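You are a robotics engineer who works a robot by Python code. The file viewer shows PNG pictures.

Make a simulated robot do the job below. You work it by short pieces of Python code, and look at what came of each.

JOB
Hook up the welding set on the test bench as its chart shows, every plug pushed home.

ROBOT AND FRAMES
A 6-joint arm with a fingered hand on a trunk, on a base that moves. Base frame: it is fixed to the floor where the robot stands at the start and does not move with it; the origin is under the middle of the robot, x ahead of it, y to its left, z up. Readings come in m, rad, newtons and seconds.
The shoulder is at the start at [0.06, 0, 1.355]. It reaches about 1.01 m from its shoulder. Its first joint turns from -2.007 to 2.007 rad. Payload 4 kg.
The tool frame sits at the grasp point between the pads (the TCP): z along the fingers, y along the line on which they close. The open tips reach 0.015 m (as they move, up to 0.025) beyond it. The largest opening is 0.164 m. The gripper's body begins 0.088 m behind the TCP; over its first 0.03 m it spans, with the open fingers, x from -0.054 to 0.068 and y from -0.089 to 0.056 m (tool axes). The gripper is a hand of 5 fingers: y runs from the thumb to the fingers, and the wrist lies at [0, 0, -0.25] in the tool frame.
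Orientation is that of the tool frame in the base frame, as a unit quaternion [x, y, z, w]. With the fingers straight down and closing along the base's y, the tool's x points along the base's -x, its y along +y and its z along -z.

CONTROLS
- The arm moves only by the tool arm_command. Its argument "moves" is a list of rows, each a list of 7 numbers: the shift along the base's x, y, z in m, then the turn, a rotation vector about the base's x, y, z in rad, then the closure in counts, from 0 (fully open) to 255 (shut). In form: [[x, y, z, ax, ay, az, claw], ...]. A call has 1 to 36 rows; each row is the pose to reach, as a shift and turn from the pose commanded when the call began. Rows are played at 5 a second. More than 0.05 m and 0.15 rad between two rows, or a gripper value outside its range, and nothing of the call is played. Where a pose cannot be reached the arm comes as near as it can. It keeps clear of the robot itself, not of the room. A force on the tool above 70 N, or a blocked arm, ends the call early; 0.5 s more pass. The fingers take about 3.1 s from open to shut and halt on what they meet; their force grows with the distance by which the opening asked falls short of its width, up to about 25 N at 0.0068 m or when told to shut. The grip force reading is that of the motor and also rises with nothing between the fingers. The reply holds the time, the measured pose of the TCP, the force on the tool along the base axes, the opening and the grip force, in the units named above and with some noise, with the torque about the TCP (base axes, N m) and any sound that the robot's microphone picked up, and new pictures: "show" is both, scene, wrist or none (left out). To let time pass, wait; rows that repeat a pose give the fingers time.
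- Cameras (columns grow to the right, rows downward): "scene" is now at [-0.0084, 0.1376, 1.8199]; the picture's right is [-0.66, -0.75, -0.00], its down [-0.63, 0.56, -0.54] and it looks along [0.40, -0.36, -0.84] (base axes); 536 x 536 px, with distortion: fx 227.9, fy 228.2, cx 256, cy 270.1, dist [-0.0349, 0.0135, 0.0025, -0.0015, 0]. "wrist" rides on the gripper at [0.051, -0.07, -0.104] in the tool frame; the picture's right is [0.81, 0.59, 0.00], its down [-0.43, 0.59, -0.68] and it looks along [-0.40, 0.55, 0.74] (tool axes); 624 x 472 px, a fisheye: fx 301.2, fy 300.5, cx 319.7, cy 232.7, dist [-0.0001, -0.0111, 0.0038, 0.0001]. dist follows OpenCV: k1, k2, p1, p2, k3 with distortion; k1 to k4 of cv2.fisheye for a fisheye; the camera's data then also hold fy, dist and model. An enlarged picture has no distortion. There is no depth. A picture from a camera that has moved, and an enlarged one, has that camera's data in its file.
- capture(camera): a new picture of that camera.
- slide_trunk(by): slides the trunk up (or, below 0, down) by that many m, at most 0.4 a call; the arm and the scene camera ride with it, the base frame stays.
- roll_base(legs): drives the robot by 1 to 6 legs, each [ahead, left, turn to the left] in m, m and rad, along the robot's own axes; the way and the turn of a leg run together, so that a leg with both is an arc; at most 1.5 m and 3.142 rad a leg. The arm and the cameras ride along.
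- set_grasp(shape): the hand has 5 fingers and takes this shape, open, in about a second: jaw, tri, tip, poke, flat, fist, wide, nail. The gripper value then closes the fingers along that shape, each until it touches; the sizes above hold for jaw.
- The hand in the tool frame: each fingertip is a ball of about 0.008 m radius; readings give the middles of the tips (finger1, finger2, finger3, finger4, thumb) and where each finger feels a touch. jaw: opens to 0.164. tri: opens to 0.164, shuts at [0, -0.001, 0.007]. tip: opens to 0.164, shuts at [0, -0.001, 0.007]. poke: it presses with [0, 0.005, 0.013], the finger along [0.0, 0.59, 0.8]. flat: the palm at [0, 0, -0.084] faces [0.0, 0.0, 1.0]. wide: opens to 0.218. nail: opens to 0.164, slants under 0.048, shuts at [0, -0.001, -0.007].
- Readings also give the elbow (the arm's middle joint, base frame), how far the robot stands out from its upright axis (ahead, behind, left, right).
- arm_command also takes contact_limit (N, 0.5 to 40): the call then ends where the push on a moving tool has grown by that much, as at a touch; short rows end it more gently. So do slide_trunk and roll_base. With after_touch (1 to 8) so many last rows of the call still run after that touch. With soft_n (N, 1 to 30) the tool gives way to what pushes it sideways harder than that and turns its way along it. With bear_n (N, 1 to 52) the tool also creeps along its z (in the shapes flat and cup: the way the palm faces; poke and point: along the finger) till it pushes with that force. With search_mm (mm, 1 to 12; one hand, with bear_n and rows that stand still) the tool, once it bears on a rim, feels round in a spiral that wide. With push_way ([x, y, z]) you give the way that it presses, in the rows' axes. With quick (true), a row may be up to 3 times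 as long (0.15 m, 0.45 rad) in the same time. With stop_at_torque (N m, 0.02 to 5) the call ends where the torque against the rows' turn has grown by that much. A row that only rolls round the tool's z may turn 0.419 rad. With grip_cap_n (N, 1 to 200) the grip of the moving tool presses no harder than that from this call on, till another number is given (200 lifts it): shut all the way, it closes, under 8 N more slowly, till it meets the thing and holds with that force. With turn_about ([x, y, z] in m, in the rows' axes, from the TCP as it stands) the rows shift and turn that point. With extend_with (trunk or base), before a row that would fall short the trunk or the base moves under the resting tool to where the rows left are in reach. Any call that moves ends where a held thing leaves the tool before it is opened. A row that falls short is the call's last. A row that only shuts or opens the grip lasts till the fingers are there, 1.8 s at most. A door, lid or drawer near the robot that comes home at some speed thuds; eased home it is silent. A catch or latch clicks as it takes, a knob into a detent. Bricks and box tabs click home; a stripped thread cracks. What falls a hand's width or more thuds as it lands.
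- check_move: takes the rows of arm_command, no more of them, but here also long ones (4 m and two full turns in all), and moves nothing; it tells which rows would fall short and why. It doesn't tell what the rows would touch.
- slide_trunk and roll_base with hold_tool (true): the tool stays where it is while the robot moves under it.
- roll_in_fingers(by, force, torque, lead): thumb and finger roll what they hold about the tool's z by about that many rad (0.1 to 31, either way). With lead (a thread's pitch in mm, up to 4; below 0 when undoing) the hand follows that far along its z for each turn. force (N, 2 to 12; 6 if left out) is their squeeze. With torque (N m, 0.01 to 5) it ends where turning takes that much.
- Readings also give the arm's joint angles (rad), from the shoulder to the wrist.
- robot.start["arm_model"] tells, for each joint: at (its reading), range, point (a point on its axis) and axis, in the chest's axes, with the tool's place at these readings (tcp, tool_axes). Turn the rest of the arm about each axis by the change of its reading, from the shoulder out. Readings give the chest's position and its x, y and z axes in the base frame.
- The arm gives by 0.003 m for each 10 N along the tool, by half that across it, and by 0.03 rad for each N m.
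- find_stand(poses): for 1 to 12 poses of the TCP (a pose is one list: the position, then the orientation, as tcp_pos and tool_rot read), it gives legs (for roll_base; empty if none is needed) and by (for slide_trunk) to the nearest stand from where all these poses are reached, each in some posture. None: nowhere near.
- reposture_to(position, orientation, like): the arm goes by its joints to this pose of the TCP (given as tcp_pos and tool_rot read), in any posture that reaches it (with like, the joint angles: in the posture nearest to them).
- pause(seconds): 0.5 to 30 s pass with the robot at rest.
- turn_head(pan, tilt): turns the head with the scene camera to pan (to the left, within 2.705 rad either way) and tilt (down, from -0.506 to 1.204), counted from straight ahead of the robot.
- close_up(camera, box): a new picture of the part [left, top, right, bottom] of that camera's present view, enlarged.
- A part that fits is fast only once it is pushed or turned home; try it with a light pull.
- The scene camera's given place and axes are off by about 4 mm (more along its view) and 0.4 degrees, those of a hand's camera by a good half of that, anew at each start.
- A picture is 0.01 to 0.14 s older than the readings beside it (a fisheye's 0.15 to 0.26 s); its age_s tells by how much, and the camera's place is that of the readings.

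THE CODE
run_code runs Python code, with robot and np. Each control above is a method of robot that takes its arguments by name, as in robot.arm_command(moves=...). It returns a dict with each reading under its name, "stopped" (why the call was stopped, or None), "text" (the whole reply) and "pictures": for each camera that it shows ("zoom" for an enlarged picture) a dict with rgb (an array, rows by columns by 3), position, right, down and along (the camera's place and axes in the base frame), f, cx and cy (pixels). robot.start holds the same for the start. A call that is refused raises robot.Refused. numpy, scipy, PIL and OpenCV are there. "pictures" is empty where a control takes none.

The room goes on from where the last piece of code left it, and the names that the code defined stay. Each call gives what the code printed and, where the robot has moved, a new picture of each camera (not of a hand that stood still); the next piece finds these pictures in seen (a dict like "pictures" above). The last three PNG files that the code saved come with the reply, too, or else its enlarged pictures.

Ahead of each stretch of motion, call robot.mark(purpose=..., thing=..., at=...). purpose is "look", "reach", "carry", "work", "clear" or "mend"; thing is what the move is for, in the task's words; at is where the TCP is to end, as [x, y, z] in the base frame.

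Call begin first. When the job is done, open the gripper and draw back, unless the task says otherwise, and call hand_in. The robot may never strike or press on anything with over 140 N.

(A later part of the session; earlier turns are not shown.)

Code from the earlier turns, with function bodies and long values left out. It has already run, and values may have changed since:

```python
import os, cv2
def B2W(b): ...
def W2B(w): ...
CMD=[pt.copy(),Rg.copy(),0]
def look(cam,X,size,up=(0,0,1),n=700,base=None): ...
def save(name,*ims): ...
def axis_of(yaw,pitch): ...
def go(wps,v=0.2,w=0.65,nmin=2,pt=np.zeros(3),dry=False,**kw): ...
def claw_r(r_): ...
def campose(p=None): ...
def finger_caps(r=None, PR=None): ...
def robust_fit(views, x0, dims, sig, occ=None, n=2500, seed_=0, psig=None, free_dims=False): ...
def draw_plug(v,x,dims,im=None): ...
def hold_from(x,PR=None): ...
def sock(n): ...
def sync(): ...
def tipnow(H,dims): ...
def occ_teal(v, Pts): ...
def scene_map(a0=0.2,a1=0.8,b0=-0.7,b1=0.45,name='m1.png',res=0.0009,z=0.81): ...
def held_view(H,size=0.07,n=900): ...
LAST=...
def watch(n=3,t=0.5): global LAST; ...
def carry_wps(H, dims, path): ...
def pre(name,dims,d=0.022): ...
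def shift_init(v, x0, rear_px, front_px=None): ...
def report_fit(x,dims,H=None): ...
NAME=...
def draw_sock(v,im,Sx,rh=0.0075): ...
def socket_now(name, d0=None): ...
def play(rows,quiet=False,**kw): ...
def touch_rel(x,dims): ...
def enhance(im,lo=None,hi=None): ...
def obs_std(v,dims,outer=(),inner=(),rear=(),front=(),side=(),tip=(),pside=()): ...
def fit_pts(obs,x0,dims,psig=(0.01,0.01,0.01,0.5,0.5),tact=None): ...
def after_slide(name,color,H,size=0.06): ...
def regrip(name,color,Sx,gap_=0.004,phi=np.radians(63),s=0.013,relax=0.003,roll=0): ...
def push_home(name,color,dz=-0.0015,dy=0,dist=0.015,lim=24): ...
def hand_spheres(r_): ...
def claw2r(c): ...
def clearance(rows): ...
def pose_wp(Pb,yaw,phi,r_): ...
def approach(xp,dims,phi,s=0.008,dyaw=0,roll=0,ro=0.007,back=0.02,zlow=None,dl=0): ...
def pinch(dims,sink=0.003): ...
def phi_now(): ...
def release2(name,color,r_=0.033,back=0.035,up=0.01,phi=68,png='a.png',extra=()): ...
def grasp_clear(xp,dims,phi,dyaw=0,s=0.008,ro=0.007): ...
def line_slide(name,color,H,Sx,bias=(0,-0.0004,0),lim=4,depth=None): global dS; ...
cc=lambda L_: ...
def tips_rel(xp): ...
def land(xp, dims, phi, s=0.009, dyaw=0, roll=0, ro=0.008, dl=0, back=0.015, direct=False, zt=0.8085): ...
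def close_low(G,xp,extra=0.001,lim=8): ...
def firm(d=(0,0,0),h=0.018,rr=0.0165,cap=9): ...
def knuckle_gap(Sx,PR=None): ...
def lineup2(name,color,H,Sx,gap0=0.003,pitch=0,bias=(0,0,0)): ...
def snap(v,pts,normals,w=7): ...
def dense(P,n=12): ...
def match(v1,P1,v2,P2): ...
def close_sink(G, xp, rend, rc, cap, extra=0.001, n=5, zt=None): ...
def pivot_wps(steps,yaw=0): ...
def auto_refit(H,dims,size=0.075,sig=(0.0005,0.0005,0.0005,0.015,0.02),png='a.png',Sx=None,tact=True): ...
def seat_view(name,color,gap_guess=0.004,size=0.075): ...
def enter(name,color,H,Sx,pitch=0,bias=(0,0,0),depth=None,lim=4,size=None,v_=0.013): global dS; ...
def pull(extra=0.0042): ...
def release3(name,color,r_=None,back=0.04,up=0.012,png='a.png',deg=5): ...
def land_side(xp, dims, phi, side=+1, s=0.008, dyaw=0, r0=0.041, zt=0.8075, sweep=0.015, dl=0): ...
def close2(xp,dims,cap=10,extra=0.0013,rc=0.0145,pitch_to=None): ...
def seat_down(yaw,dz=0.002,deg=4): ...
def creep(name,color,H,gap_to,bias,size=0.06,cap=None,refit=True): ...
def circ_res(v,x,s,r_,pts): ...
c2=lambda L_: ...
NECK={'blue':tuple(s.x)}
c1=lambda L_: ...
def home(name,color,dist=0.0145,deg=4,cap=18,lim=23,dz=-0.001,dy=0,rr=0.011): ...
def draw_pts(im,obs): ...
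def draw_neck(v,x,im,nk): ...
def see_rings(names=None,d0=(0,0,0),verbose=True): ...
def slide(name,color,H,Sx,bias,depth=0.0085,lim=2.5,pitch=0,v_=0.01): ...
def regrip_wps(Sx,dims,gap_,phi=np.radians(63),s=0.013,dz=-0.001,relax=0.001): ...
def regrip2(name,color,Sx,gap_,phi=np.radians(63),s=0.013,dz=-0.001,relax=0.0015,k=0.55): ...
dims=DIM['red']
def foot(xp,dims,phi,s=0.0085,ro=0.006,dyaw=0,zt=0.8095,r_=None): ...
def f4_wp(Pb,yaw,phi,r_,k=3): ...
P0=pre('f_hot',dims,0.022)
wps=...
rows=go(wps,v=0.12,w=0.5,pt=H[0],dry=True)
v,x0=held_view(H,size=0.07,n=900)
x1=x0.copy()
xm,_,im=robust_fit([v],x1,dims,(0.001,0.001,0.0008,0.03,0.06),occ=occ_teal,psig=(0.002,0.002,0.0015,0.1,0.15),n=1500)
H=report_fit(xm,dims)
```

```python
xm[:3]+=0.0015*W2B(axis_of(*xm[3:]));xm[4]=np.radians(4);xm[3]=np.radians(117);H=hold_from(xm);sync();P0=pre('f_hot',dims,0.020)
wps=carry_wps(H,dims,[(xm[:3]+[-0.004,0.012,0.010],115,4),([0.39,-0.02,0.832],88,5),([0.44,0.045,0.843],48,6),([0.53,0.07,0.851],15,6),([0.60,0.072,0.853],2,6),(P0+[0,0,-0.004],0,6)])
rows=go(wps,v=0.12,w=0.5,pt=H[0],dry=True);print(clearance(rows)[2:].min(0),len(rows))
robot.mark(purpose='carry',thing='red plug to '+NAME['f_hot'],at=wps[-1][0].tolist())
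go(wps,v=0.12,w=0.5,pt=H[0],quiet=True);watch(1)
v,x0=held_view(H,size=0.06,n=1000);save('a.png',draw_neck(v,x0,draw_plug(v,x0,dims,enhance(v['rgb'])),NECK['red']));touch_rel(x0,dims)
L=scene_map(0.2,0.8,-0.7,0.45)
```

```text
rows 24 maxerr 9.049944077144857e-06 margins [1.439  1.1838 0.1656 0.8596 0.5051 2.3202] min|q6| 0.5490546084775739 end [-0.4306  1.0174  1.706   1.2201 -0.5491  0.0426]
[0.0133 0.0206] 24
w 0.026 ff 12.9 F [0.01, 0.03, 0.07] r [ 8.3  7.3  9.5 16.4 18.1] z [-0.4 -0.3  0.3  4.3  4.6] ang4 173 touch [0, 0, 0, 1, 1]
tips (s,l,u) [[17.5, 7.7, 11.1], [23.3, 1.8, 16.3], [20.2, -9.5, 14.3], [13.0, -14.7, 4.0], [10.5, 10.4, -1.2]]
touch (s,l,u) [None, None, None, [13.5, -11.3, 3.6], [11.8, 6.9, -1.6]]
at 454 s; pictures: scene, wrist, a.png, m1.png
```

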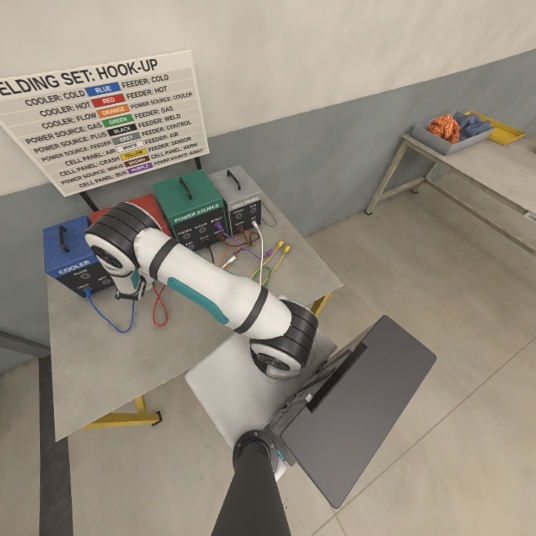

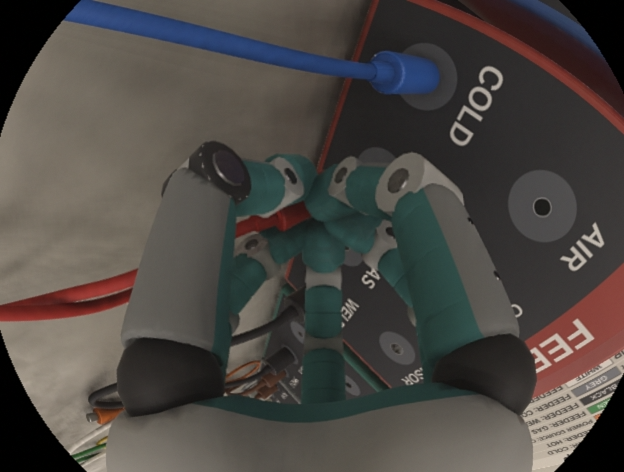

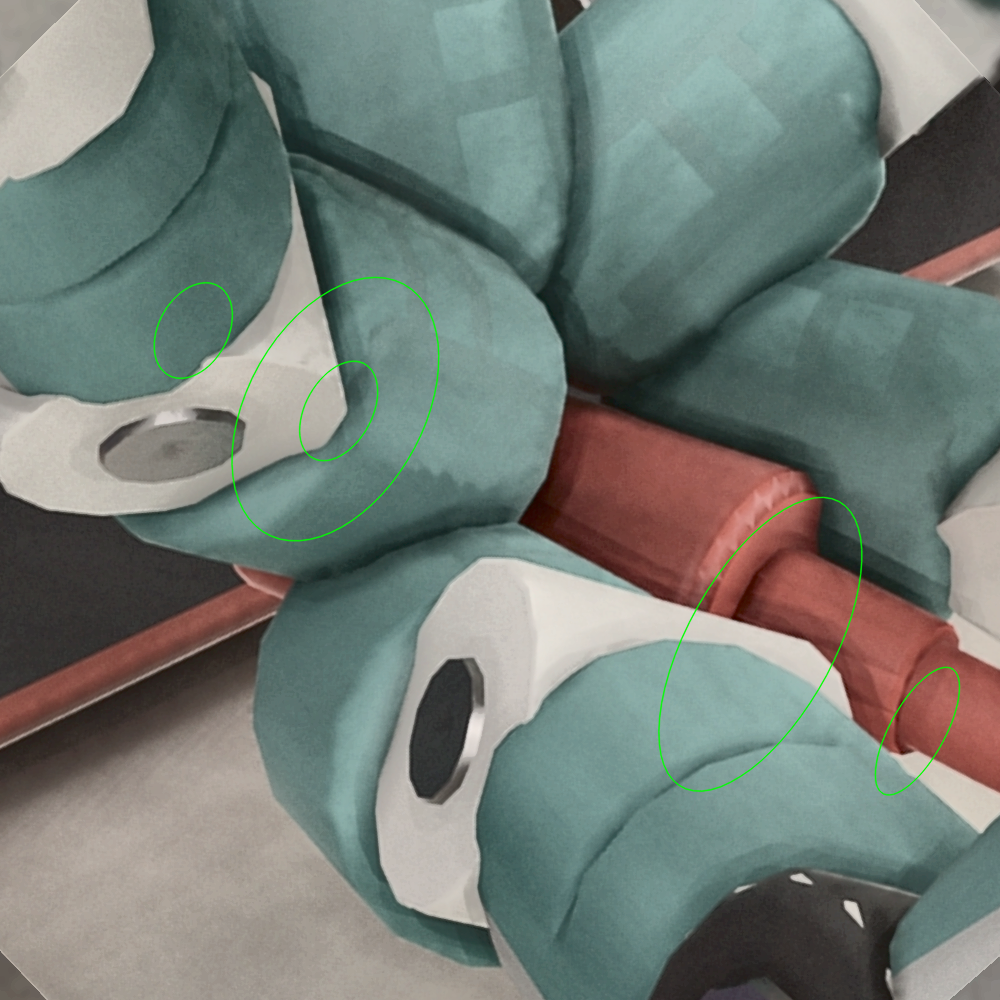

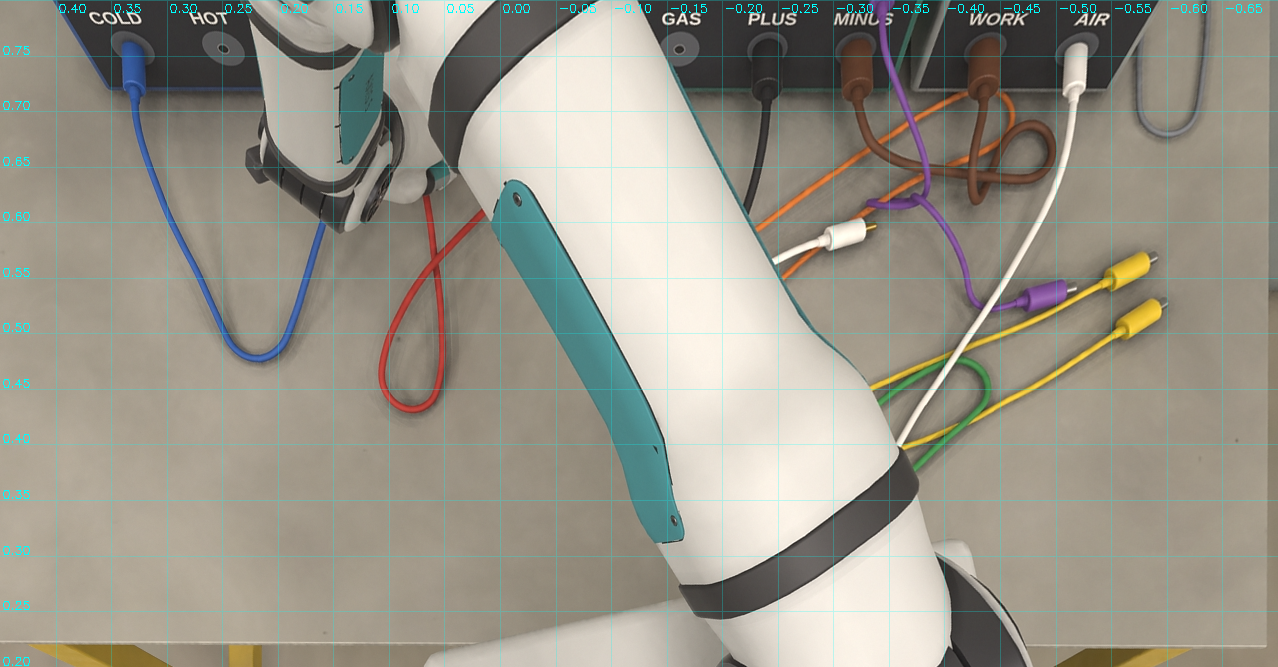

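```python
side=snap(v,[(620,408),(660,422),(700,437),(740,452),(770,463)],(0.34,-1),w=6)
outer=snap(v,[(802,474),(816,495),(820,520)],[(0.7,-0.7),(0.95,-0.3),(1,0)],w=6)
front=snap(v,[(236,568),(252,585),(272,596)],[(-0.85,0.5),(-0.6,0.8),(-0.35,0.9)],w=5)
rear=[(778,480),(752,502),(727,535),(708,570),(697,598)]
neck=snap(v,[(935,640),(913,668),(900,700),(897,735)],[(-0.7,-0.7),(-0.87,-0.5),(-1,-0.2),(-1,0.1)],w=7)
obs=obs_std(v,dims,outer=outer,rear=rear,front=front,side=side)+[(v,('c',)+NECK['red'],neck)]
x=fit_pts(obs,shift_init(v,x0,(745,620),(335,460)),dims,tact=(-0.0018,0.0004));H=report_fit(x,dims);touch_rel(x,dims)
save('a.png',draw_pts(draw_neck(v,x,draw_plug(v,x,dims,enhance(v['rgb'])),NECK['red']),obs))
Sx=socket_now('f_hot',np.array([-0.0015,0.004,0.0012]));dS=Sx-sock('f_hot');print('tip-S',tipnow(H,dims)-Sx,knuckle_gap(Sx))
```

```text
rms 0.85 sd [0.0003 0.0004 0.0003 0.0112 0.0092]
plug [0.6463 0.07   0.8507] [6.8161 0.7695] tips s [15.9 20.6 16.4  9.6 10.4] radial [15.1 18.6 18.9 14.9 11.2] phi_eff 43
tips (s,l,u) [[15.9, 7.9, 12.9], [20.6, 1.4, 18.6], [16.4, -9.5, 16.3], [9.6, -13.9, 5.4], [10.4, 11.2, -0.0]]
touch (s,l,u) [None, None, None, [10.5, -10.6, 5.1], [11.3, 7.7, -0.3]]
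rings shift [-0.0003  0.0047  0.0024] {'f_cold': (55, 0.19), 'f_air': (72, 0.06), 'f_sensor': (72, 0.04)}
own ring [-0.0003  0.005   0.0026] [(23, 0.02)]
tip-S [-0.0228  0.0025 -0.0063] [44.2 28.5 41.7 47.8 49.9]
at 454 s; pictures: a.png
```

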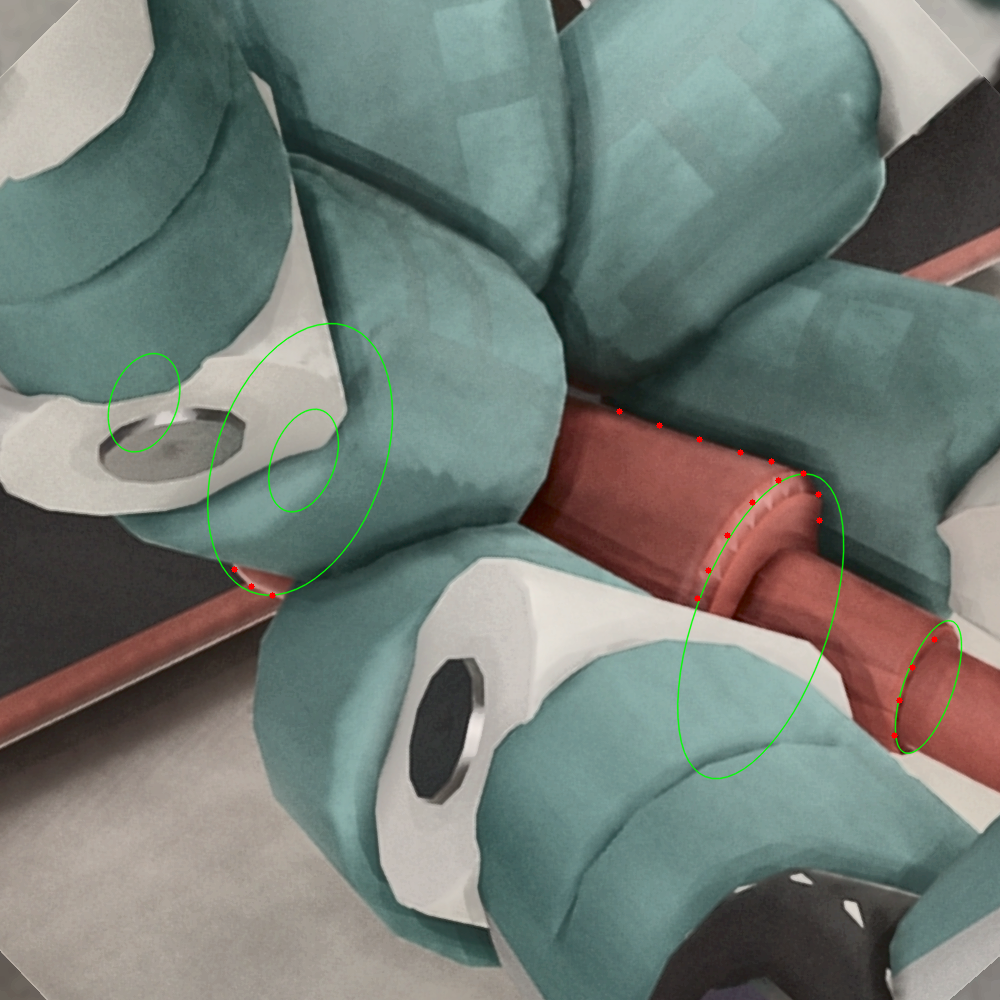

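```python
E=enhance(v['rgb']);Em=draw_neck(v,x,draw_plug(v,x,dims,E),NECK['red'])
def crop(im,x0_,y0_,w,k):return cv2.resize(im[y0_:y0_+w,x0_:x0_+w],None,fx=k,fy=k,interpolation=cv2.INTER_CUBIC)
save('a.png',crop(E,660,420,340,2),crop(E,190,500,170,4))
```

```text
at 454 s; pictures: a.png
```

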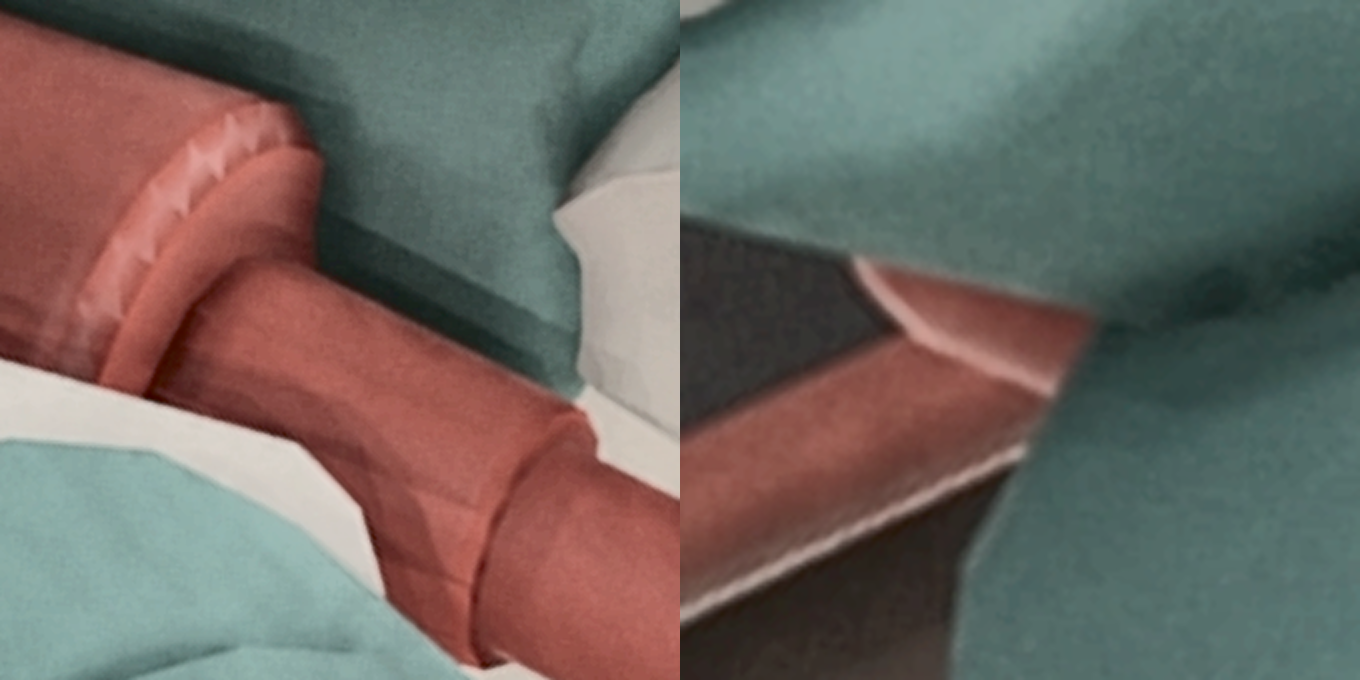

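```python
c1=lambda L_:[(660+p[0]/2,420+p[1]/2) for p in L_]
outer=c1([(255,103),(215,120),(180,150),(140,200),(105,255),(80,305)])
inner=c1([(300,150),(275,148),(245,160),(205,198),(160,255),(125,320),(103,375),(322,170),(319,220)])
front=[(233.3,565.5),(240,575.7),(246.3,584.5)];side2=side+[(257.5,590),(270,594.5),(281,599)]
neck=c1([(575,411),(545,432),(510,475),(485,530),(472,590),(470,640),(482,667),(597,440)])
obs=obs_std(v,dims,outer=outer,inner=inner,front=front,side=side2)+[(v,('c',)+NECK['red'],neck)]
for tact in [(-0.0018,0.0004),(-0.0018,0.002),None]:
    xx=fit_pts(obs,x,dims,tact=tact);report_fit(xx,dims);print('  tip',xx[:3]+0.048*W2B(axis_of(*xx[3:]))-Sx);touch_rel(xx,dims)
x=fit_pts(obs,x,dims,tact=(-0.0018,0.0006));H=report_fit(x,dims)
save('a.png',draw_pts(draw_neck(v,x,draw_plug(v,x,dims,enhance(v['rgb'])),NECK['red']),obs))
```

```text
rms 0.98 sd [0.0003 0.0004 0.0003 0.0148 0.0113]
plug [0.6469 0.0693 0.8501] [8.563  2.7505] tips s [16.1 20.7 16.2  8.9 10.3] radial [15.4 18.6 18.8 14.5 11.7] phi_eff 40
  tip [-0.0224  0.0032 -0.0053]
tips (s,l,u) [[16.1, 8.3, 12.9], [20.7, 1.6, 18.5], [16.2, -9.1, 16.4], [8.9, -13.4, 5.7], [10.3, 11.7, 0.2]]
touch (s,l,u) [None, None, None, [9.9, -10.0, 5.3], [11.1, 8.1, -0.1]]
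rms 0.95 sd [0.0004 0.0005 0.0003 0.0143 0.0109]
plug [0.6471 0.0689 0.8498] [8.665 2.714] tips s [15.9 20.5 16.   8.7 10.1] radial [15.8 18.8 18.8 14.3 12.1] phi_eff 40
  tip [-0.0222  0.003  -0.0055]
tips (s,l,u) [[15.9, 8.7, 13.2], [20.5, 2.0, 18.7], [16.0, -8.7, 16.7], [8.7, -13.0, 5.9], [10.1, 12.1, 0.5]]
touch (s,l,u) [None, None, None, [9.7, -9.7, 5.6], [10.9, 8.5, 0.2]]
rms 0.96 sd [0.0001 0.0001 0.     0.013  0.0107]
plug [0.6472 0.0689 0.8498] [8.6688 2.703 ] tips s [15.9 20.5 16.   8.7 10.1] radial [15.8 18.9 18.8 14.3 12.2] phi_eff 40
  tip [-0.0221  0.0029 -0.0056]
tips (s,l,u) [[15.9, 8.7, 13.2], [20.5, 2.0, 18.8], [16.0, -8.7, 16.7], [8.7, -13.0, 6.0], [10.1, 12.2, 0.5]]
touch (s,l,u) [None, None, None, [9.7, -9.6, 5.6], [10.9, 8.6, 0.2]]
rms 0.97 sd [0.0004 0.0005 0.0003 0.0145 0.0111]
plug [0.647  0.0692 0.85  ] [8.5987 2.7331] tips s [16.  20.7 16.1  8.8 10.2] radial [15.5 18.7 18.8 14.4 11.9] phi_eff 40
at 454 s; pictures: a.png
```

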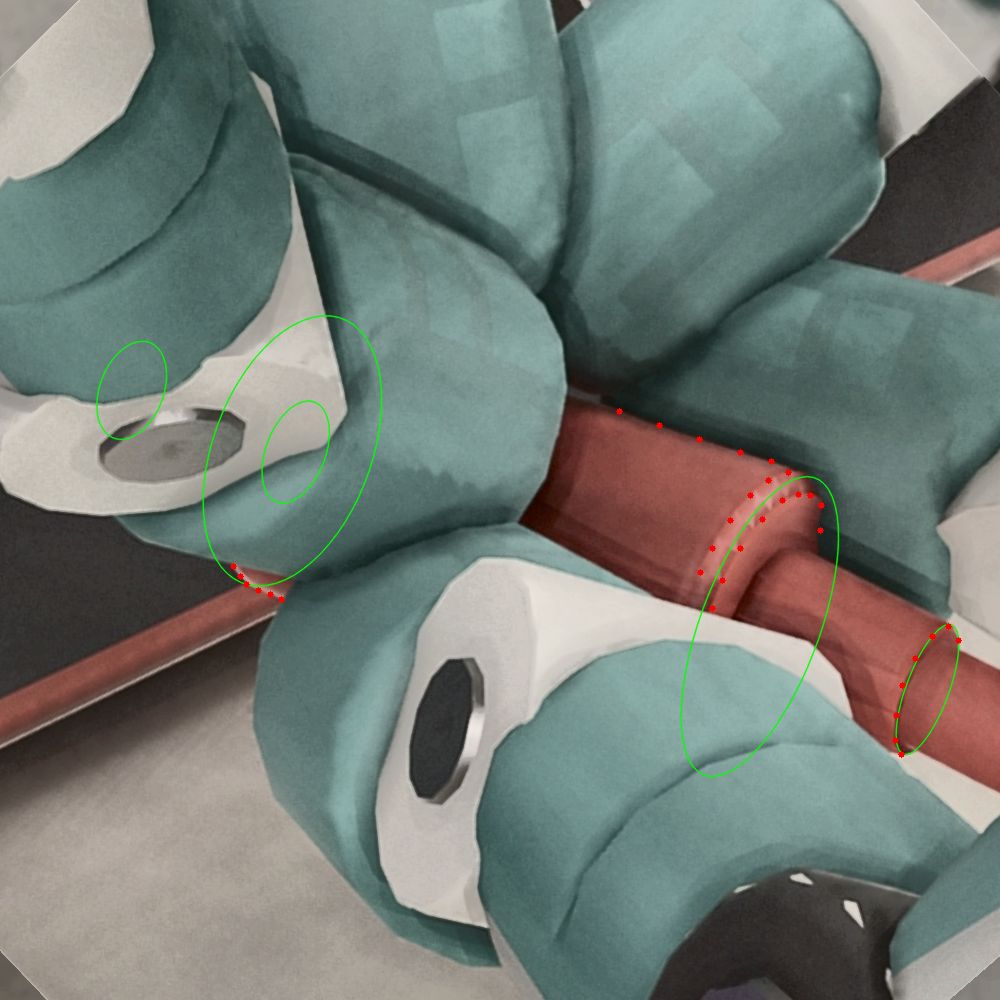

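```python
obs2=obs_std(v,dims,outer=outer,inner=inner,side=side2)+[(v,('c',)+NECK['red'],neck),(v,('c',0.034-0.0012,0.009),front*2)]
x2=fit_pts(obs2,x,dims,tact=(-0.0018,0.0006));report_fit(x2,dims);print('  tip',x2[:3]+0.048*W2B(axis_of(*x2[3:]))-Sx)
xa=0.5*(x+x2);xa[4]-=0.006;H=report_fit(xa,dims);print('  tip',tipnow(H,dims)-Sx)
bias=np.array([0,-0.0002,0])
lineup2('f_hot','red',H,Sx,gap0=0.0045,pitch=5,bias=bias)
Sx=socket_now('f_hot');print('e',tipnow(H,dims)-Sx-bias,knuckle_gap(Sx),phi_now())
v,x0=held_view(H,size=0.06,n=1000)
save('a.png',draw_sock(v,draw_neck(v,x0,draw_plug(v,x0,dims,enhance(v['rgb'])),NECK['red']),Sx,0.0042))
```

```text
rms 0.89 sd [0.0004 0.0005 0.0003 0.0099 0.007 ]
plug [0.647  0.0691 0.8499] [8.4474 2.6104] tips s [16.  20.6 16.1  8.8 10.2] radial [15.6 18.8 18.8 14.4 12. ] phi_eff 40
  tip [-0.0223  0.0029 -0.0055]
plug [0.647  0.0691 0.8499] [8.523 2.328] tips s [15.9 20.5 16.   8.8 10.2] radial [15.7 18.8 18.9 14.4 11.9] phi_eff 41
  tip [-0.0223  0.003  -0.0057]
finger gaps at lineup [25.4 14.7 26.3 32.6 30.7]
w 0.0255 ff 8.7 F [-0.45, 0.04, -0.27] r [10.5 12.1  9.6 18.2 18.1] z [1.  2.2 1.9 4.7 4.6] ang4 175 touch [0, 0, 0, 1, 1]
rings shift [-0.0003  0.0051  0.0006] {'f_cold': (55, 0.18), 'f_air': (72, 0.03), 'f_sensor': (72, 0.03)}
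own ring [-0.0005  0.0055  0.0009] [(33, 0.02)]
e [-0.0048 -0.0011  0.0019] [22.1 13.9 26.3 33.9 31. ] 45.351803837689644
at 456 s; pictures: scene, wrist, a.png
```

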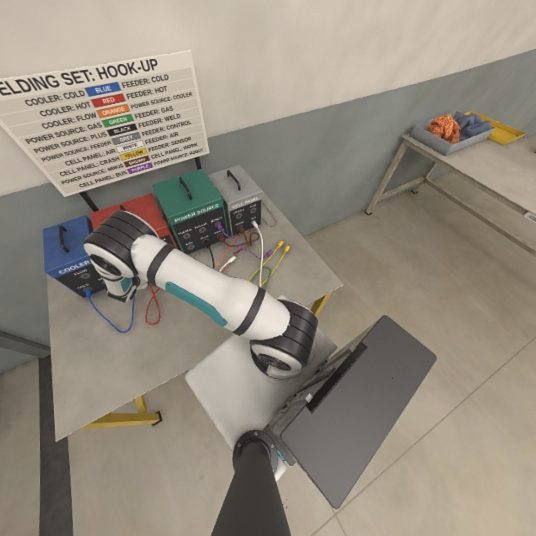

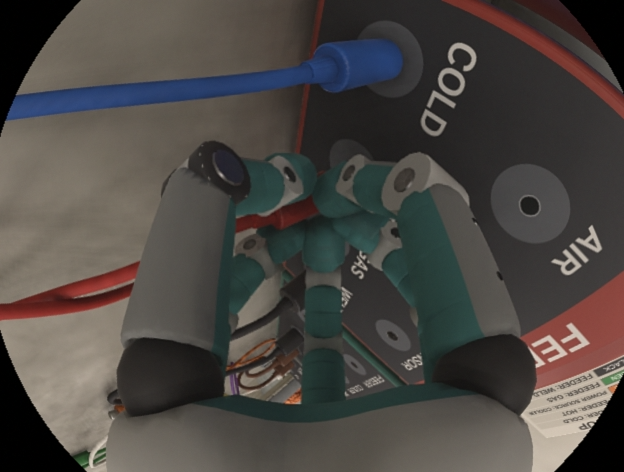

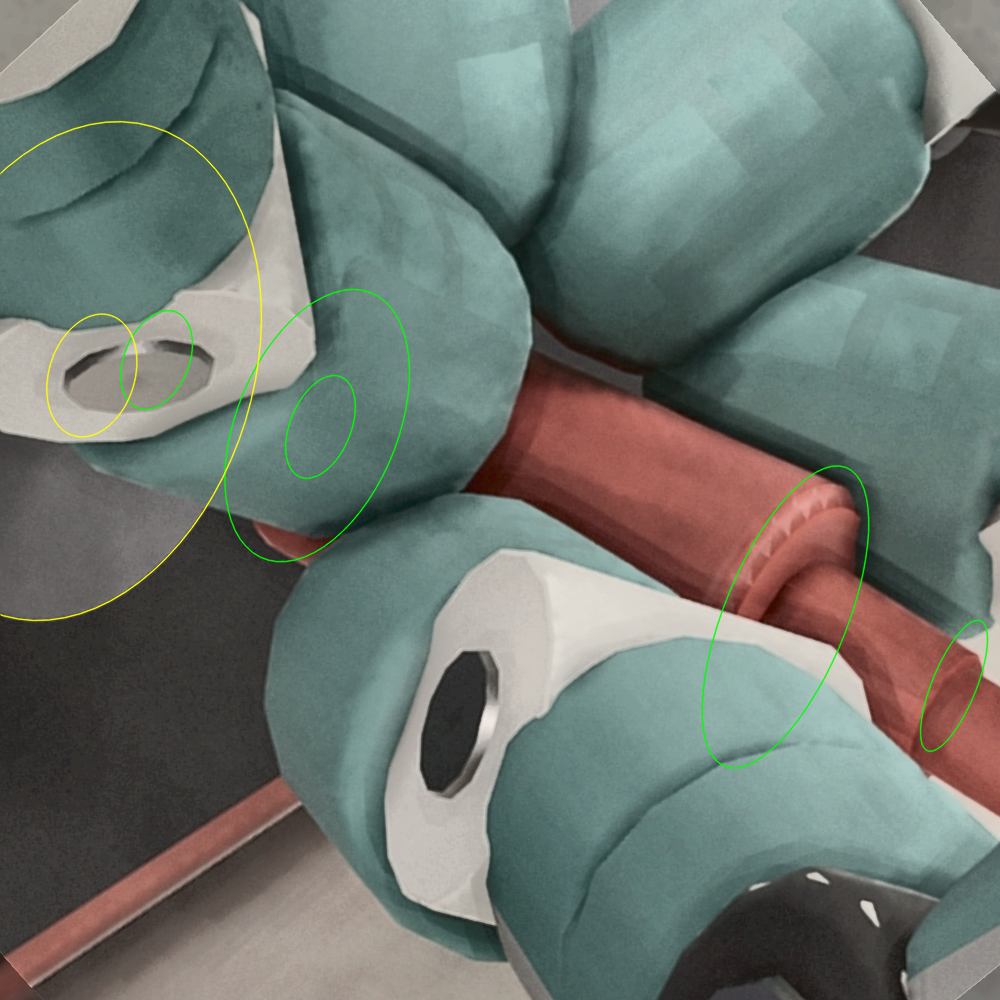

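```python
E=enhance(v['rgb'])
save('a.png',crop(E,660,440,340,2),crop(E,200,460,170,4))
```

```text
at 456 s; pictures: a.png
```

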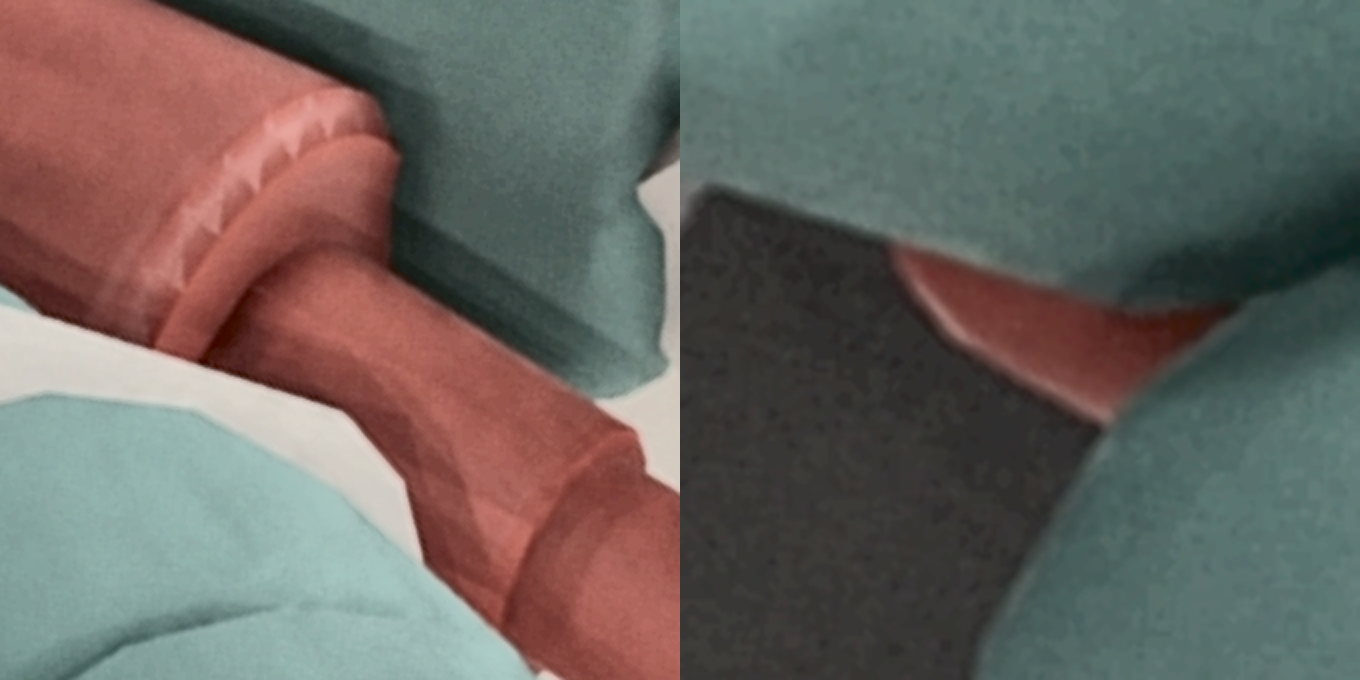

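```python
c1=lambda L_:[(660+p[0]/2,440+p[1]/2) for p in L_];c2=lambda L_:[(200+(p[0]-680)/4,460+p[1]/4) for p in L_]
outer=c1([(330,88),(290,100),(250,130),(205,175),(165,225),(135,270)])
inner=c1([(375,135),(345,135),(310,150),(265,188),(220,240),(185,292),(160,342),(398,160),(393,215)])
front=c2([(890,245),(908,288),(945,338)])
side=snap(v,[(570,373),(610,388),(660,406),(710,427),(760,451),(800,470)],(0.4,-1),w=6)+c2([(1000,375),(1050,403),(1098,425)])
neck=c1([(622,428),(590,447),(555,490),(525,545),(508,600),(503,630),(642,445)])
obs=obs_std(v,dims,outer=outer,inner=inner,side=side)+[(v,('c',)+NECK['red'],neck),(v,('c',0.034-0.0012,0.009),front*2)]
x=fit_pts(obs,x0,dims,tact=(-0.0018,0.0006));H=report_fit(x,dims);touch_rel(x,dims);print('tip',tipnow(H,dims)-Sx)
save('a.png',draw_sock(v,draw_pts(draw_neck(v,x,draw_plug(v,x,dims,enhance(v['rgb'])),NECK['red']),obs),Sx,0.0042))
```

```text
rms 0.81 sd [0.0003 0.0005 0.0003 0.0094 0.0061]
plug [0.6641 0.0721 0.8522] [-0.8563  7.8764] tips s [20.5 26.7 17.   8.2 10. ] radial [18.1 20.6 17.7 14.9 12.5] phi_eff 38
tips (s,l,u) [[20.5, 10.5, 14.8], [26.7, 0.7, 20.6], [17.0, -8.7, 15.5], [8.2, -13.7, 5.9], [10.0, 12.4, 1.2]]
touch (s,l,u) [None, None, None, [10.0, -9.3, 5.8], [9.6, 7.0, 0.7]]
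tip [-0.0049 -0.0023  0.0029]
at 456 s; pictures: a.png
```

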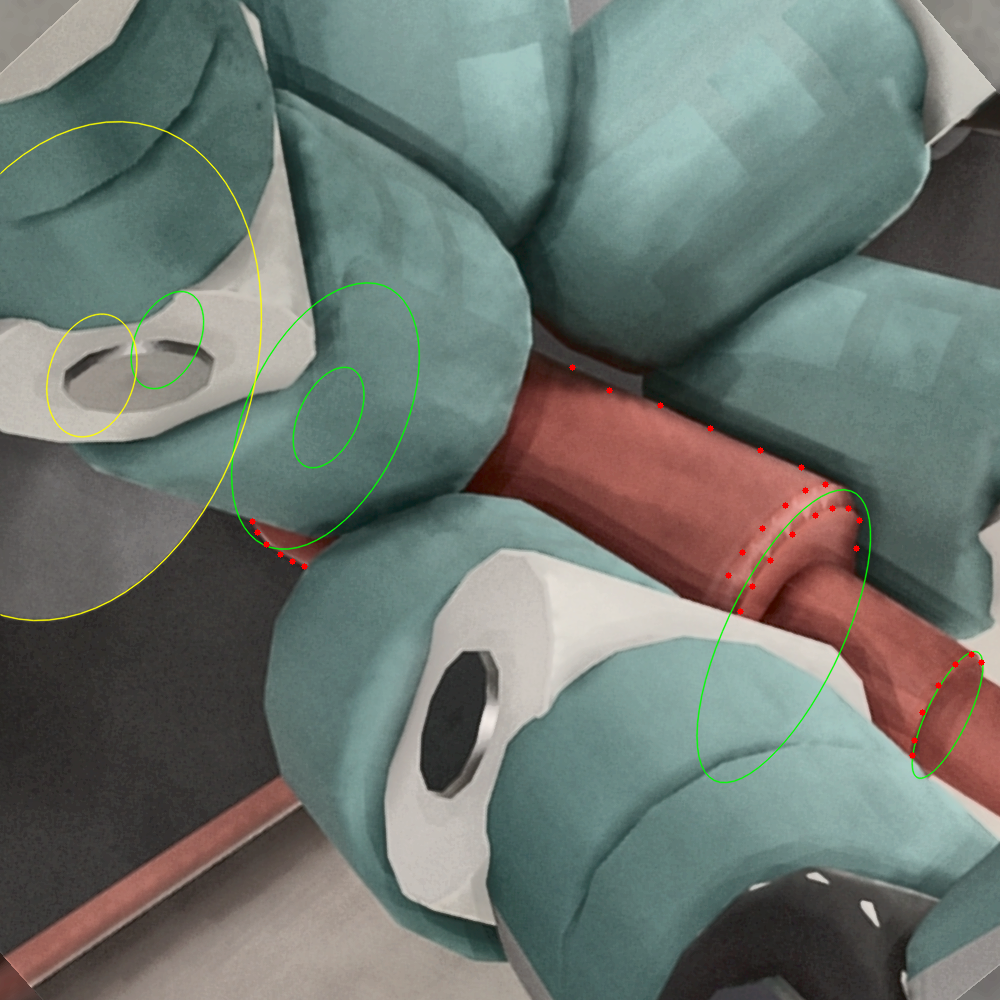

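```python
dS=Sx-sock('f_hot');sync();bias=np.array([0,-0.0002,-0.0003])
Sx,e2=creep('f_hot','red',H,0.002,bias)
v,x0=held_view(H,size=0.06,n=1000);print(knuckle_gap(Sx))
save('a.png',draw_sock(v,draw_neck(v,x0,draw_plug(v,x0,dims,enhance(v['rgb'])),NECK['red']),Sx,0.0042))
```

```text
rings shift [-0.0003  0.0051  0.0006] {'f_cold': (55, 0.17), 'f_hot': (32, 0.1), 'f_air': (72, 0.05), 'f_sensor': (72, 0.04)}
own ring [-0.0004  0.0055  0.0008] [(33, 0.03)]
w 0.0255 ff 7.9 F [-0.23, 0.39, -0.38] r [10.5 12.1  9.6 18.2 18.1] z [1.  2.2 1.9 4.7 4.6] ang4 175 touch [0, 0, 0, 1, 1]
rings shift [0.     0.0038 0.0009] {'f_cold': (56, 0.24), 'f_air': (72, 0.03), 'f_sensor': (72, 0.06)}
own ring [-0.0001  0.0042  0.0013] [(25, 0.03)]
e before [-0.0049 -0.0021  0.0033] after [-0.0027  0.0006 -0.0015]
[20.  11.8 24.2 31.7 28.9]
at 457 s; pictures: scene, wrist, a.png
```

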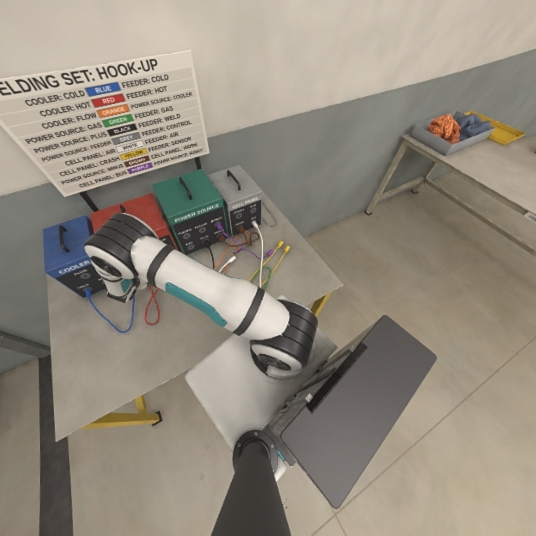

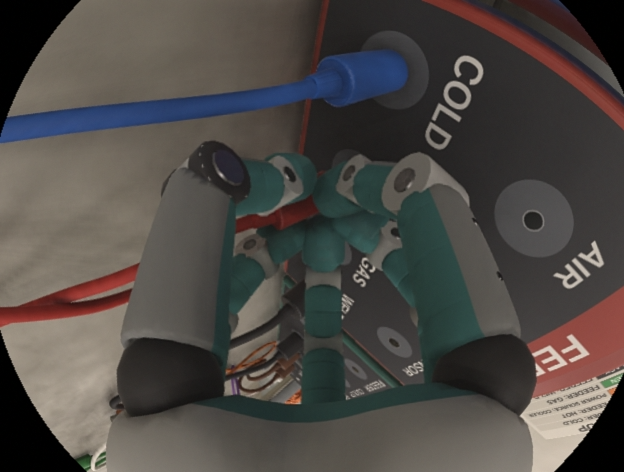

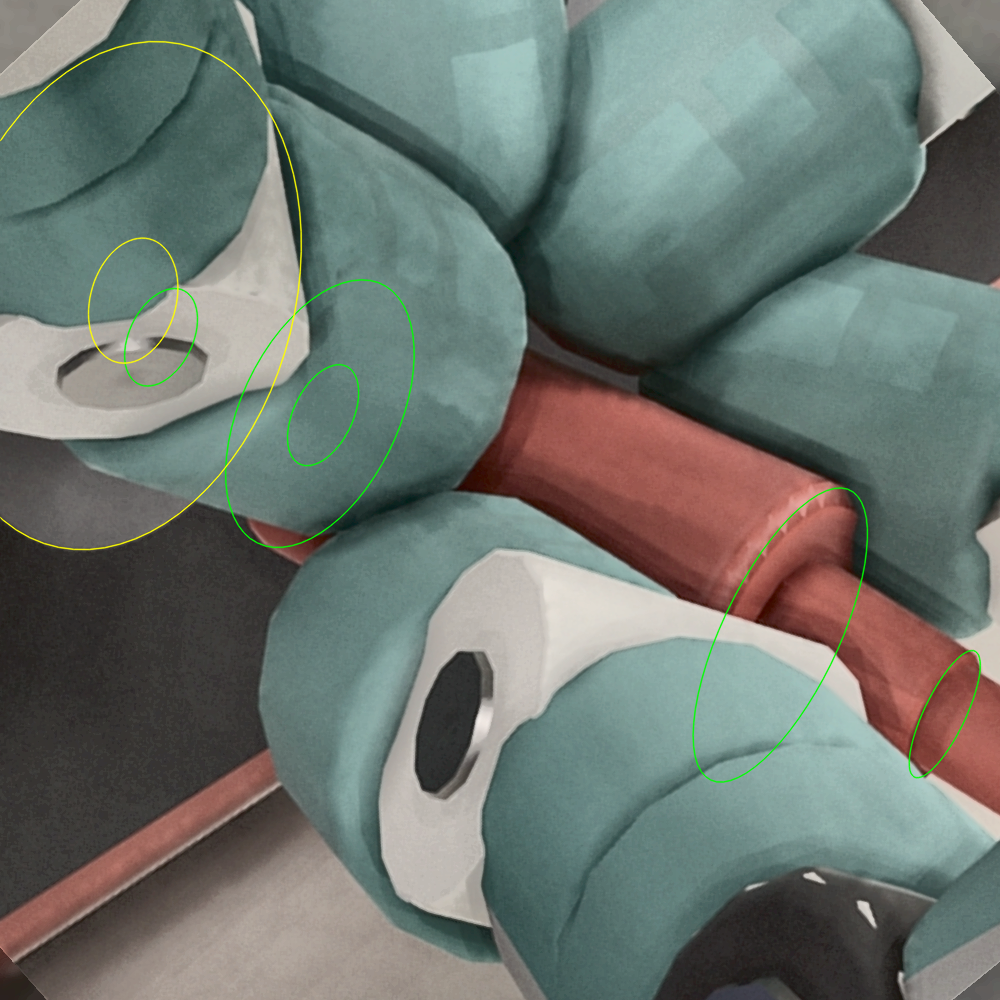

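```python
dS=Sx-sock('f_hot')
Sx,v=slide('f_hot','red',H,Sx,bias,depth=0.0062,lim=2.2,pitch=3)
```

```text
STOPPED stopped in row 6: the force on the tool changed by as much as was asked; the commanded pose now lies on the row's line, as far along as the tool got
e [-0.0027  0.0006 -0.0015] F [-1.6363  0.4612 -0.5   ]
w 0.0242 ff 13.0 F [-0.99, 0.43, -0.63] r [ 7.  10.   9.5 17.2 17.7] z [-0.7  1.3  1.   4.3  4.3] ang4 172 touch [0, 0, 0, 1, 1]
rings shift [-0.0002  0.0046  0.0024] {'f_cold': (56, 0.29), 'f_air': (72, 0.03), 'f_sensor': (72, 0.07)}
own ring [-0.      0.0048  0.0026] [(29, 0.03)]
tip-S if unmoved in hand [ 0.005  -0.0004  0.0013] finger gaps [16.4  4.6 16.6 23.4 21. ]
at 460 s; pictures: scene, wrist, a.png
```

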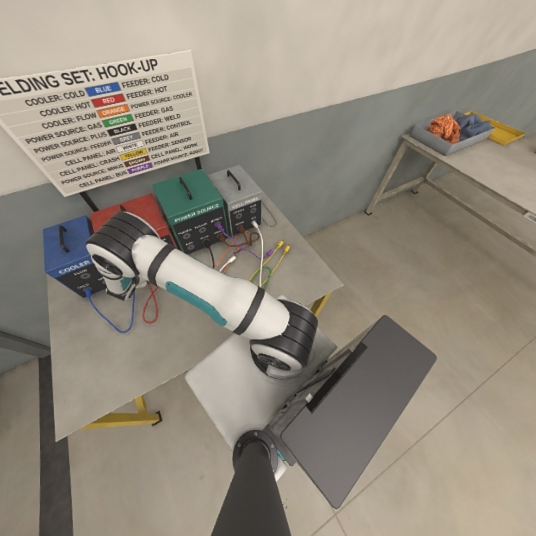

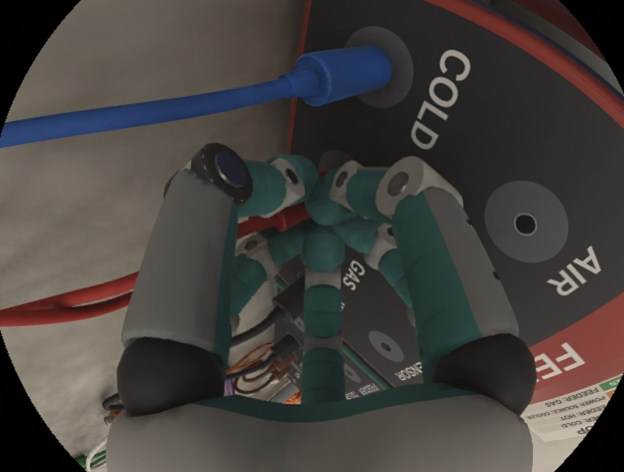

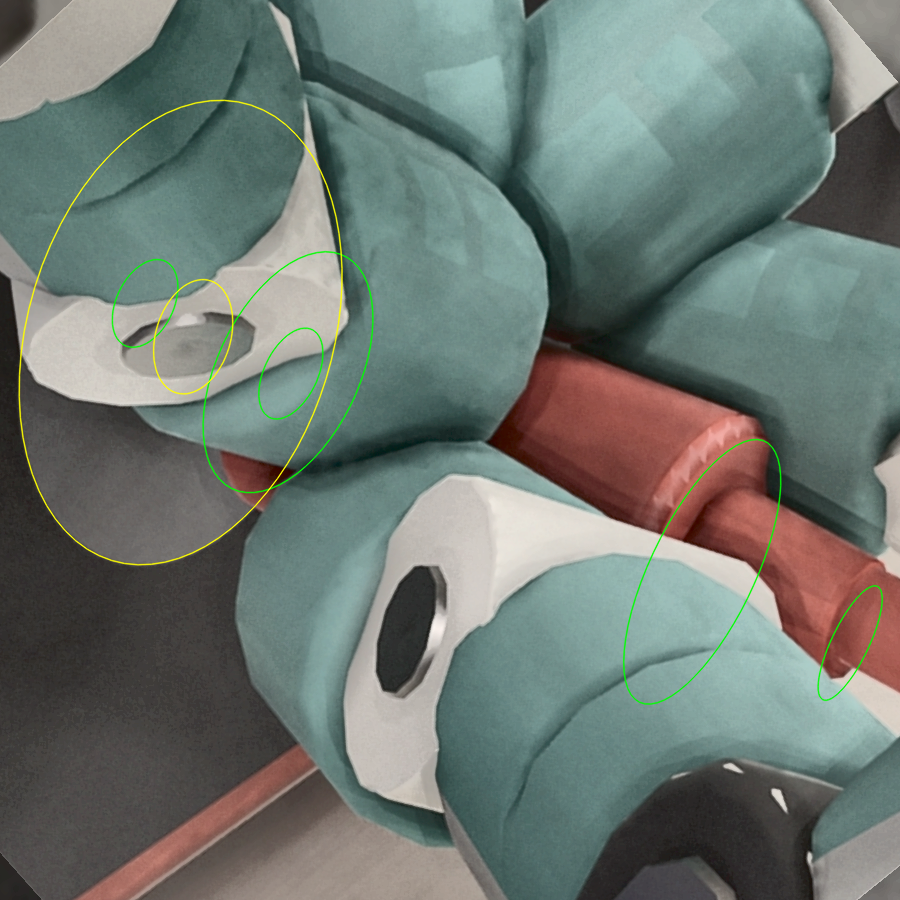

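```python
dS=Sx-sock('f_hot')
wps,pt=pivot_wps([((0.002,0,0.0005),3,None),((0.005,0,0.0012),7,None)])
r=go(wps,v=0.012,w=0.14,pt=pt,contact_limit=4.5,quiet=True);print(W2B(r['wrist_force']))
if r['stopped']:sync()
watch(1);Sx=socket_now('f_hot')
v,x0=held_view(H,size=0.06,n=900);print(knuckle_gap(Sx),phi_now(),x0[:3]-Sx)
x1=np.r_[Sx+[-0.0395,0,-0.002],0,0.05]
save('a.png',draw_sock(v,draw_neck(v,x1,draw_plug(v,x1,dims,enhance(v['rgb'])),NECK['red']),Sx,0.0042))
```

```text
STOPPED stopped in row 6: the held thing left the tool; the commanded pose is now the measured one
[ 0.3053  0.4762 -0.4   ]
w 0.0153 ff 10.6 F [0.03, -0.16, 0.04] r [10.6 11.6 10.9  9.2 13.4] z [3.5 4.5 5.1 3.7 5. ] ang4 204 touch []
rings shift [-0.0003  0.0029  0.0005] {'f_cold': (55, 0.35), 'f_air': (72, 0.03), 'f_sensor': (72, 0.14)}
own ring [-0.0004  0.0036  0.0009] [(26, 0.02)]
[ 6.3  1.   8.9 15.4 13.3] 51.74279491721204 [-0.0359  0.0006 -0.0053]
at 462 s; pictures: scene, wrist, a.png
```

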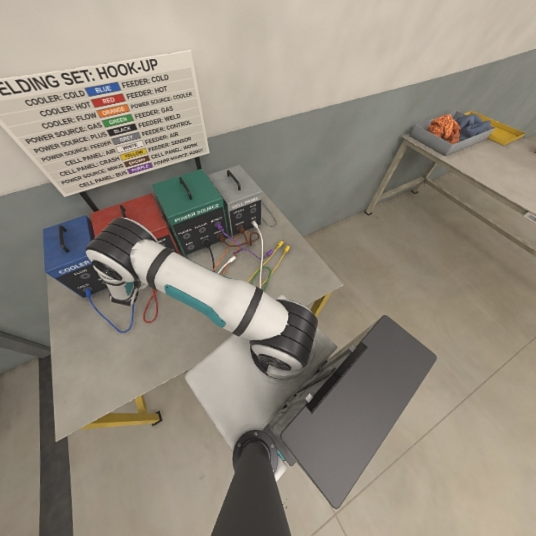

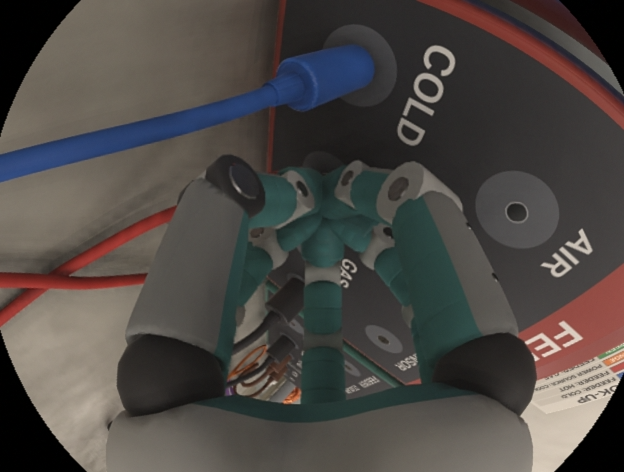

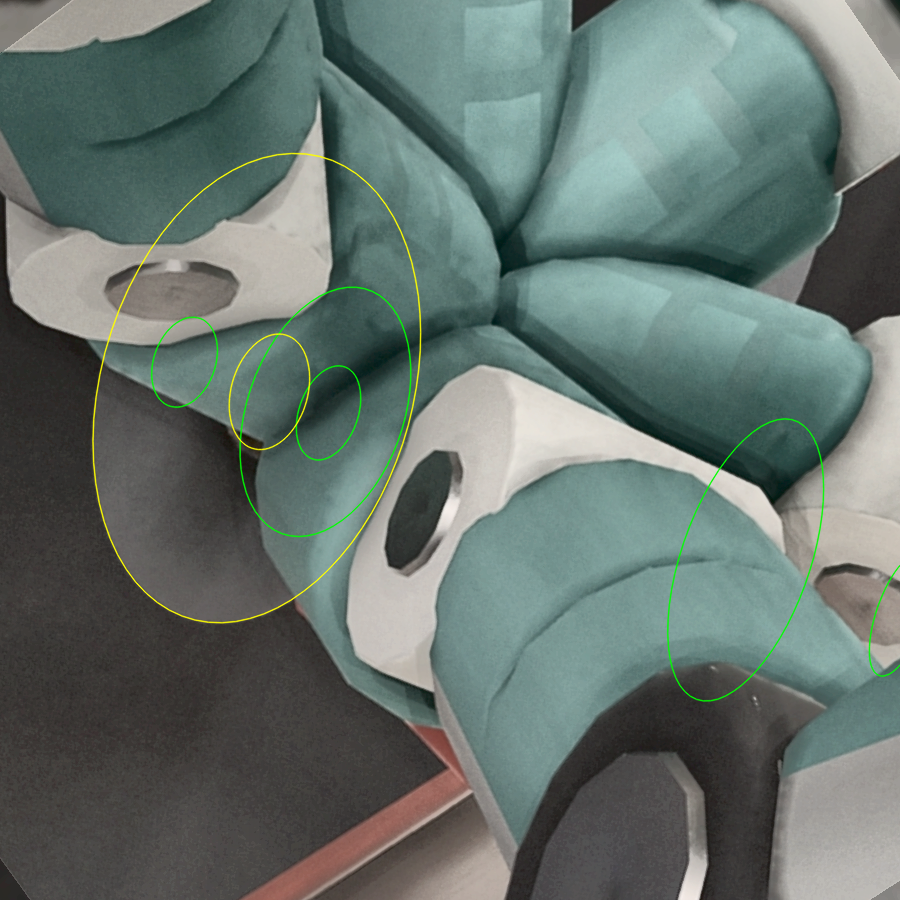

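```python
P,R=campose();print([(1000*(W2B(P+R@np.array(t))-Sx)).round(1) for t in LAST['fingertips']])
sync();p0=CMD[0].copy();R0=CMD[1].copy()
robot.mark(purpose='mend',thing='red plug at '+NAME['f_hot']+': grip anew',at=(p0+B2W([-0.024,0,0.002])).tolist())
go([(p0+B2W([-0.009,0,0.002]),R0,claw_r(0.017)),(p0+B2W([-0.024,0,0.002]),R0,claw_r(0.034))],v=0.04,quiet=True,grip_cap_n=4);watch(1)
Sx=socket_now('f_hot')
v=look('wrist',B2W(Sx+[-0.022,0,-0.015]),0.085,n=900);v['tool']=campose();v['caps']=finger_caps()
x0=np.r_[Sx+[-0.039,0,-0.026],0,np.radians(32)]
save('a.png',draw_sock(v,draw_plug(v,x0,dims,enhance(v['rgb'])),Sx,0.0042))
L=scene_map(0.38,0.8,-0.2,0.3,res=0.0005)
```

```text
[array([-17.8,  10.5,  12.4]), array([-13.9,  -0.6,  19.6]), array([-20.4, -10. ,  13.1]), array([-26.9,  -2.6,   4.3]), array([-24.8,   9.3,   1. ])]
w 0.0507 ff 0.1 F [0.16, -0.27, -0.02] r [33.2 33.8 34.1 33.7 34.5] z [6.7 7.6 5.6 6.4 6.9] ang4 199 touch []
rings shift [0.0006 0.0047 0.0013] {'f_cold': (56, 0.08), 'f_hot': (40, 0.07), 'f_gas': (72, 0.04), 'f_air': (48, 0.16), 'f_sensor': (72, 0.11)}
own ring [0.0006 0.0049 0.0014] [(40, 0.02)]
at 465 s; pictures: scene, wrist, a.png, m1.png
```

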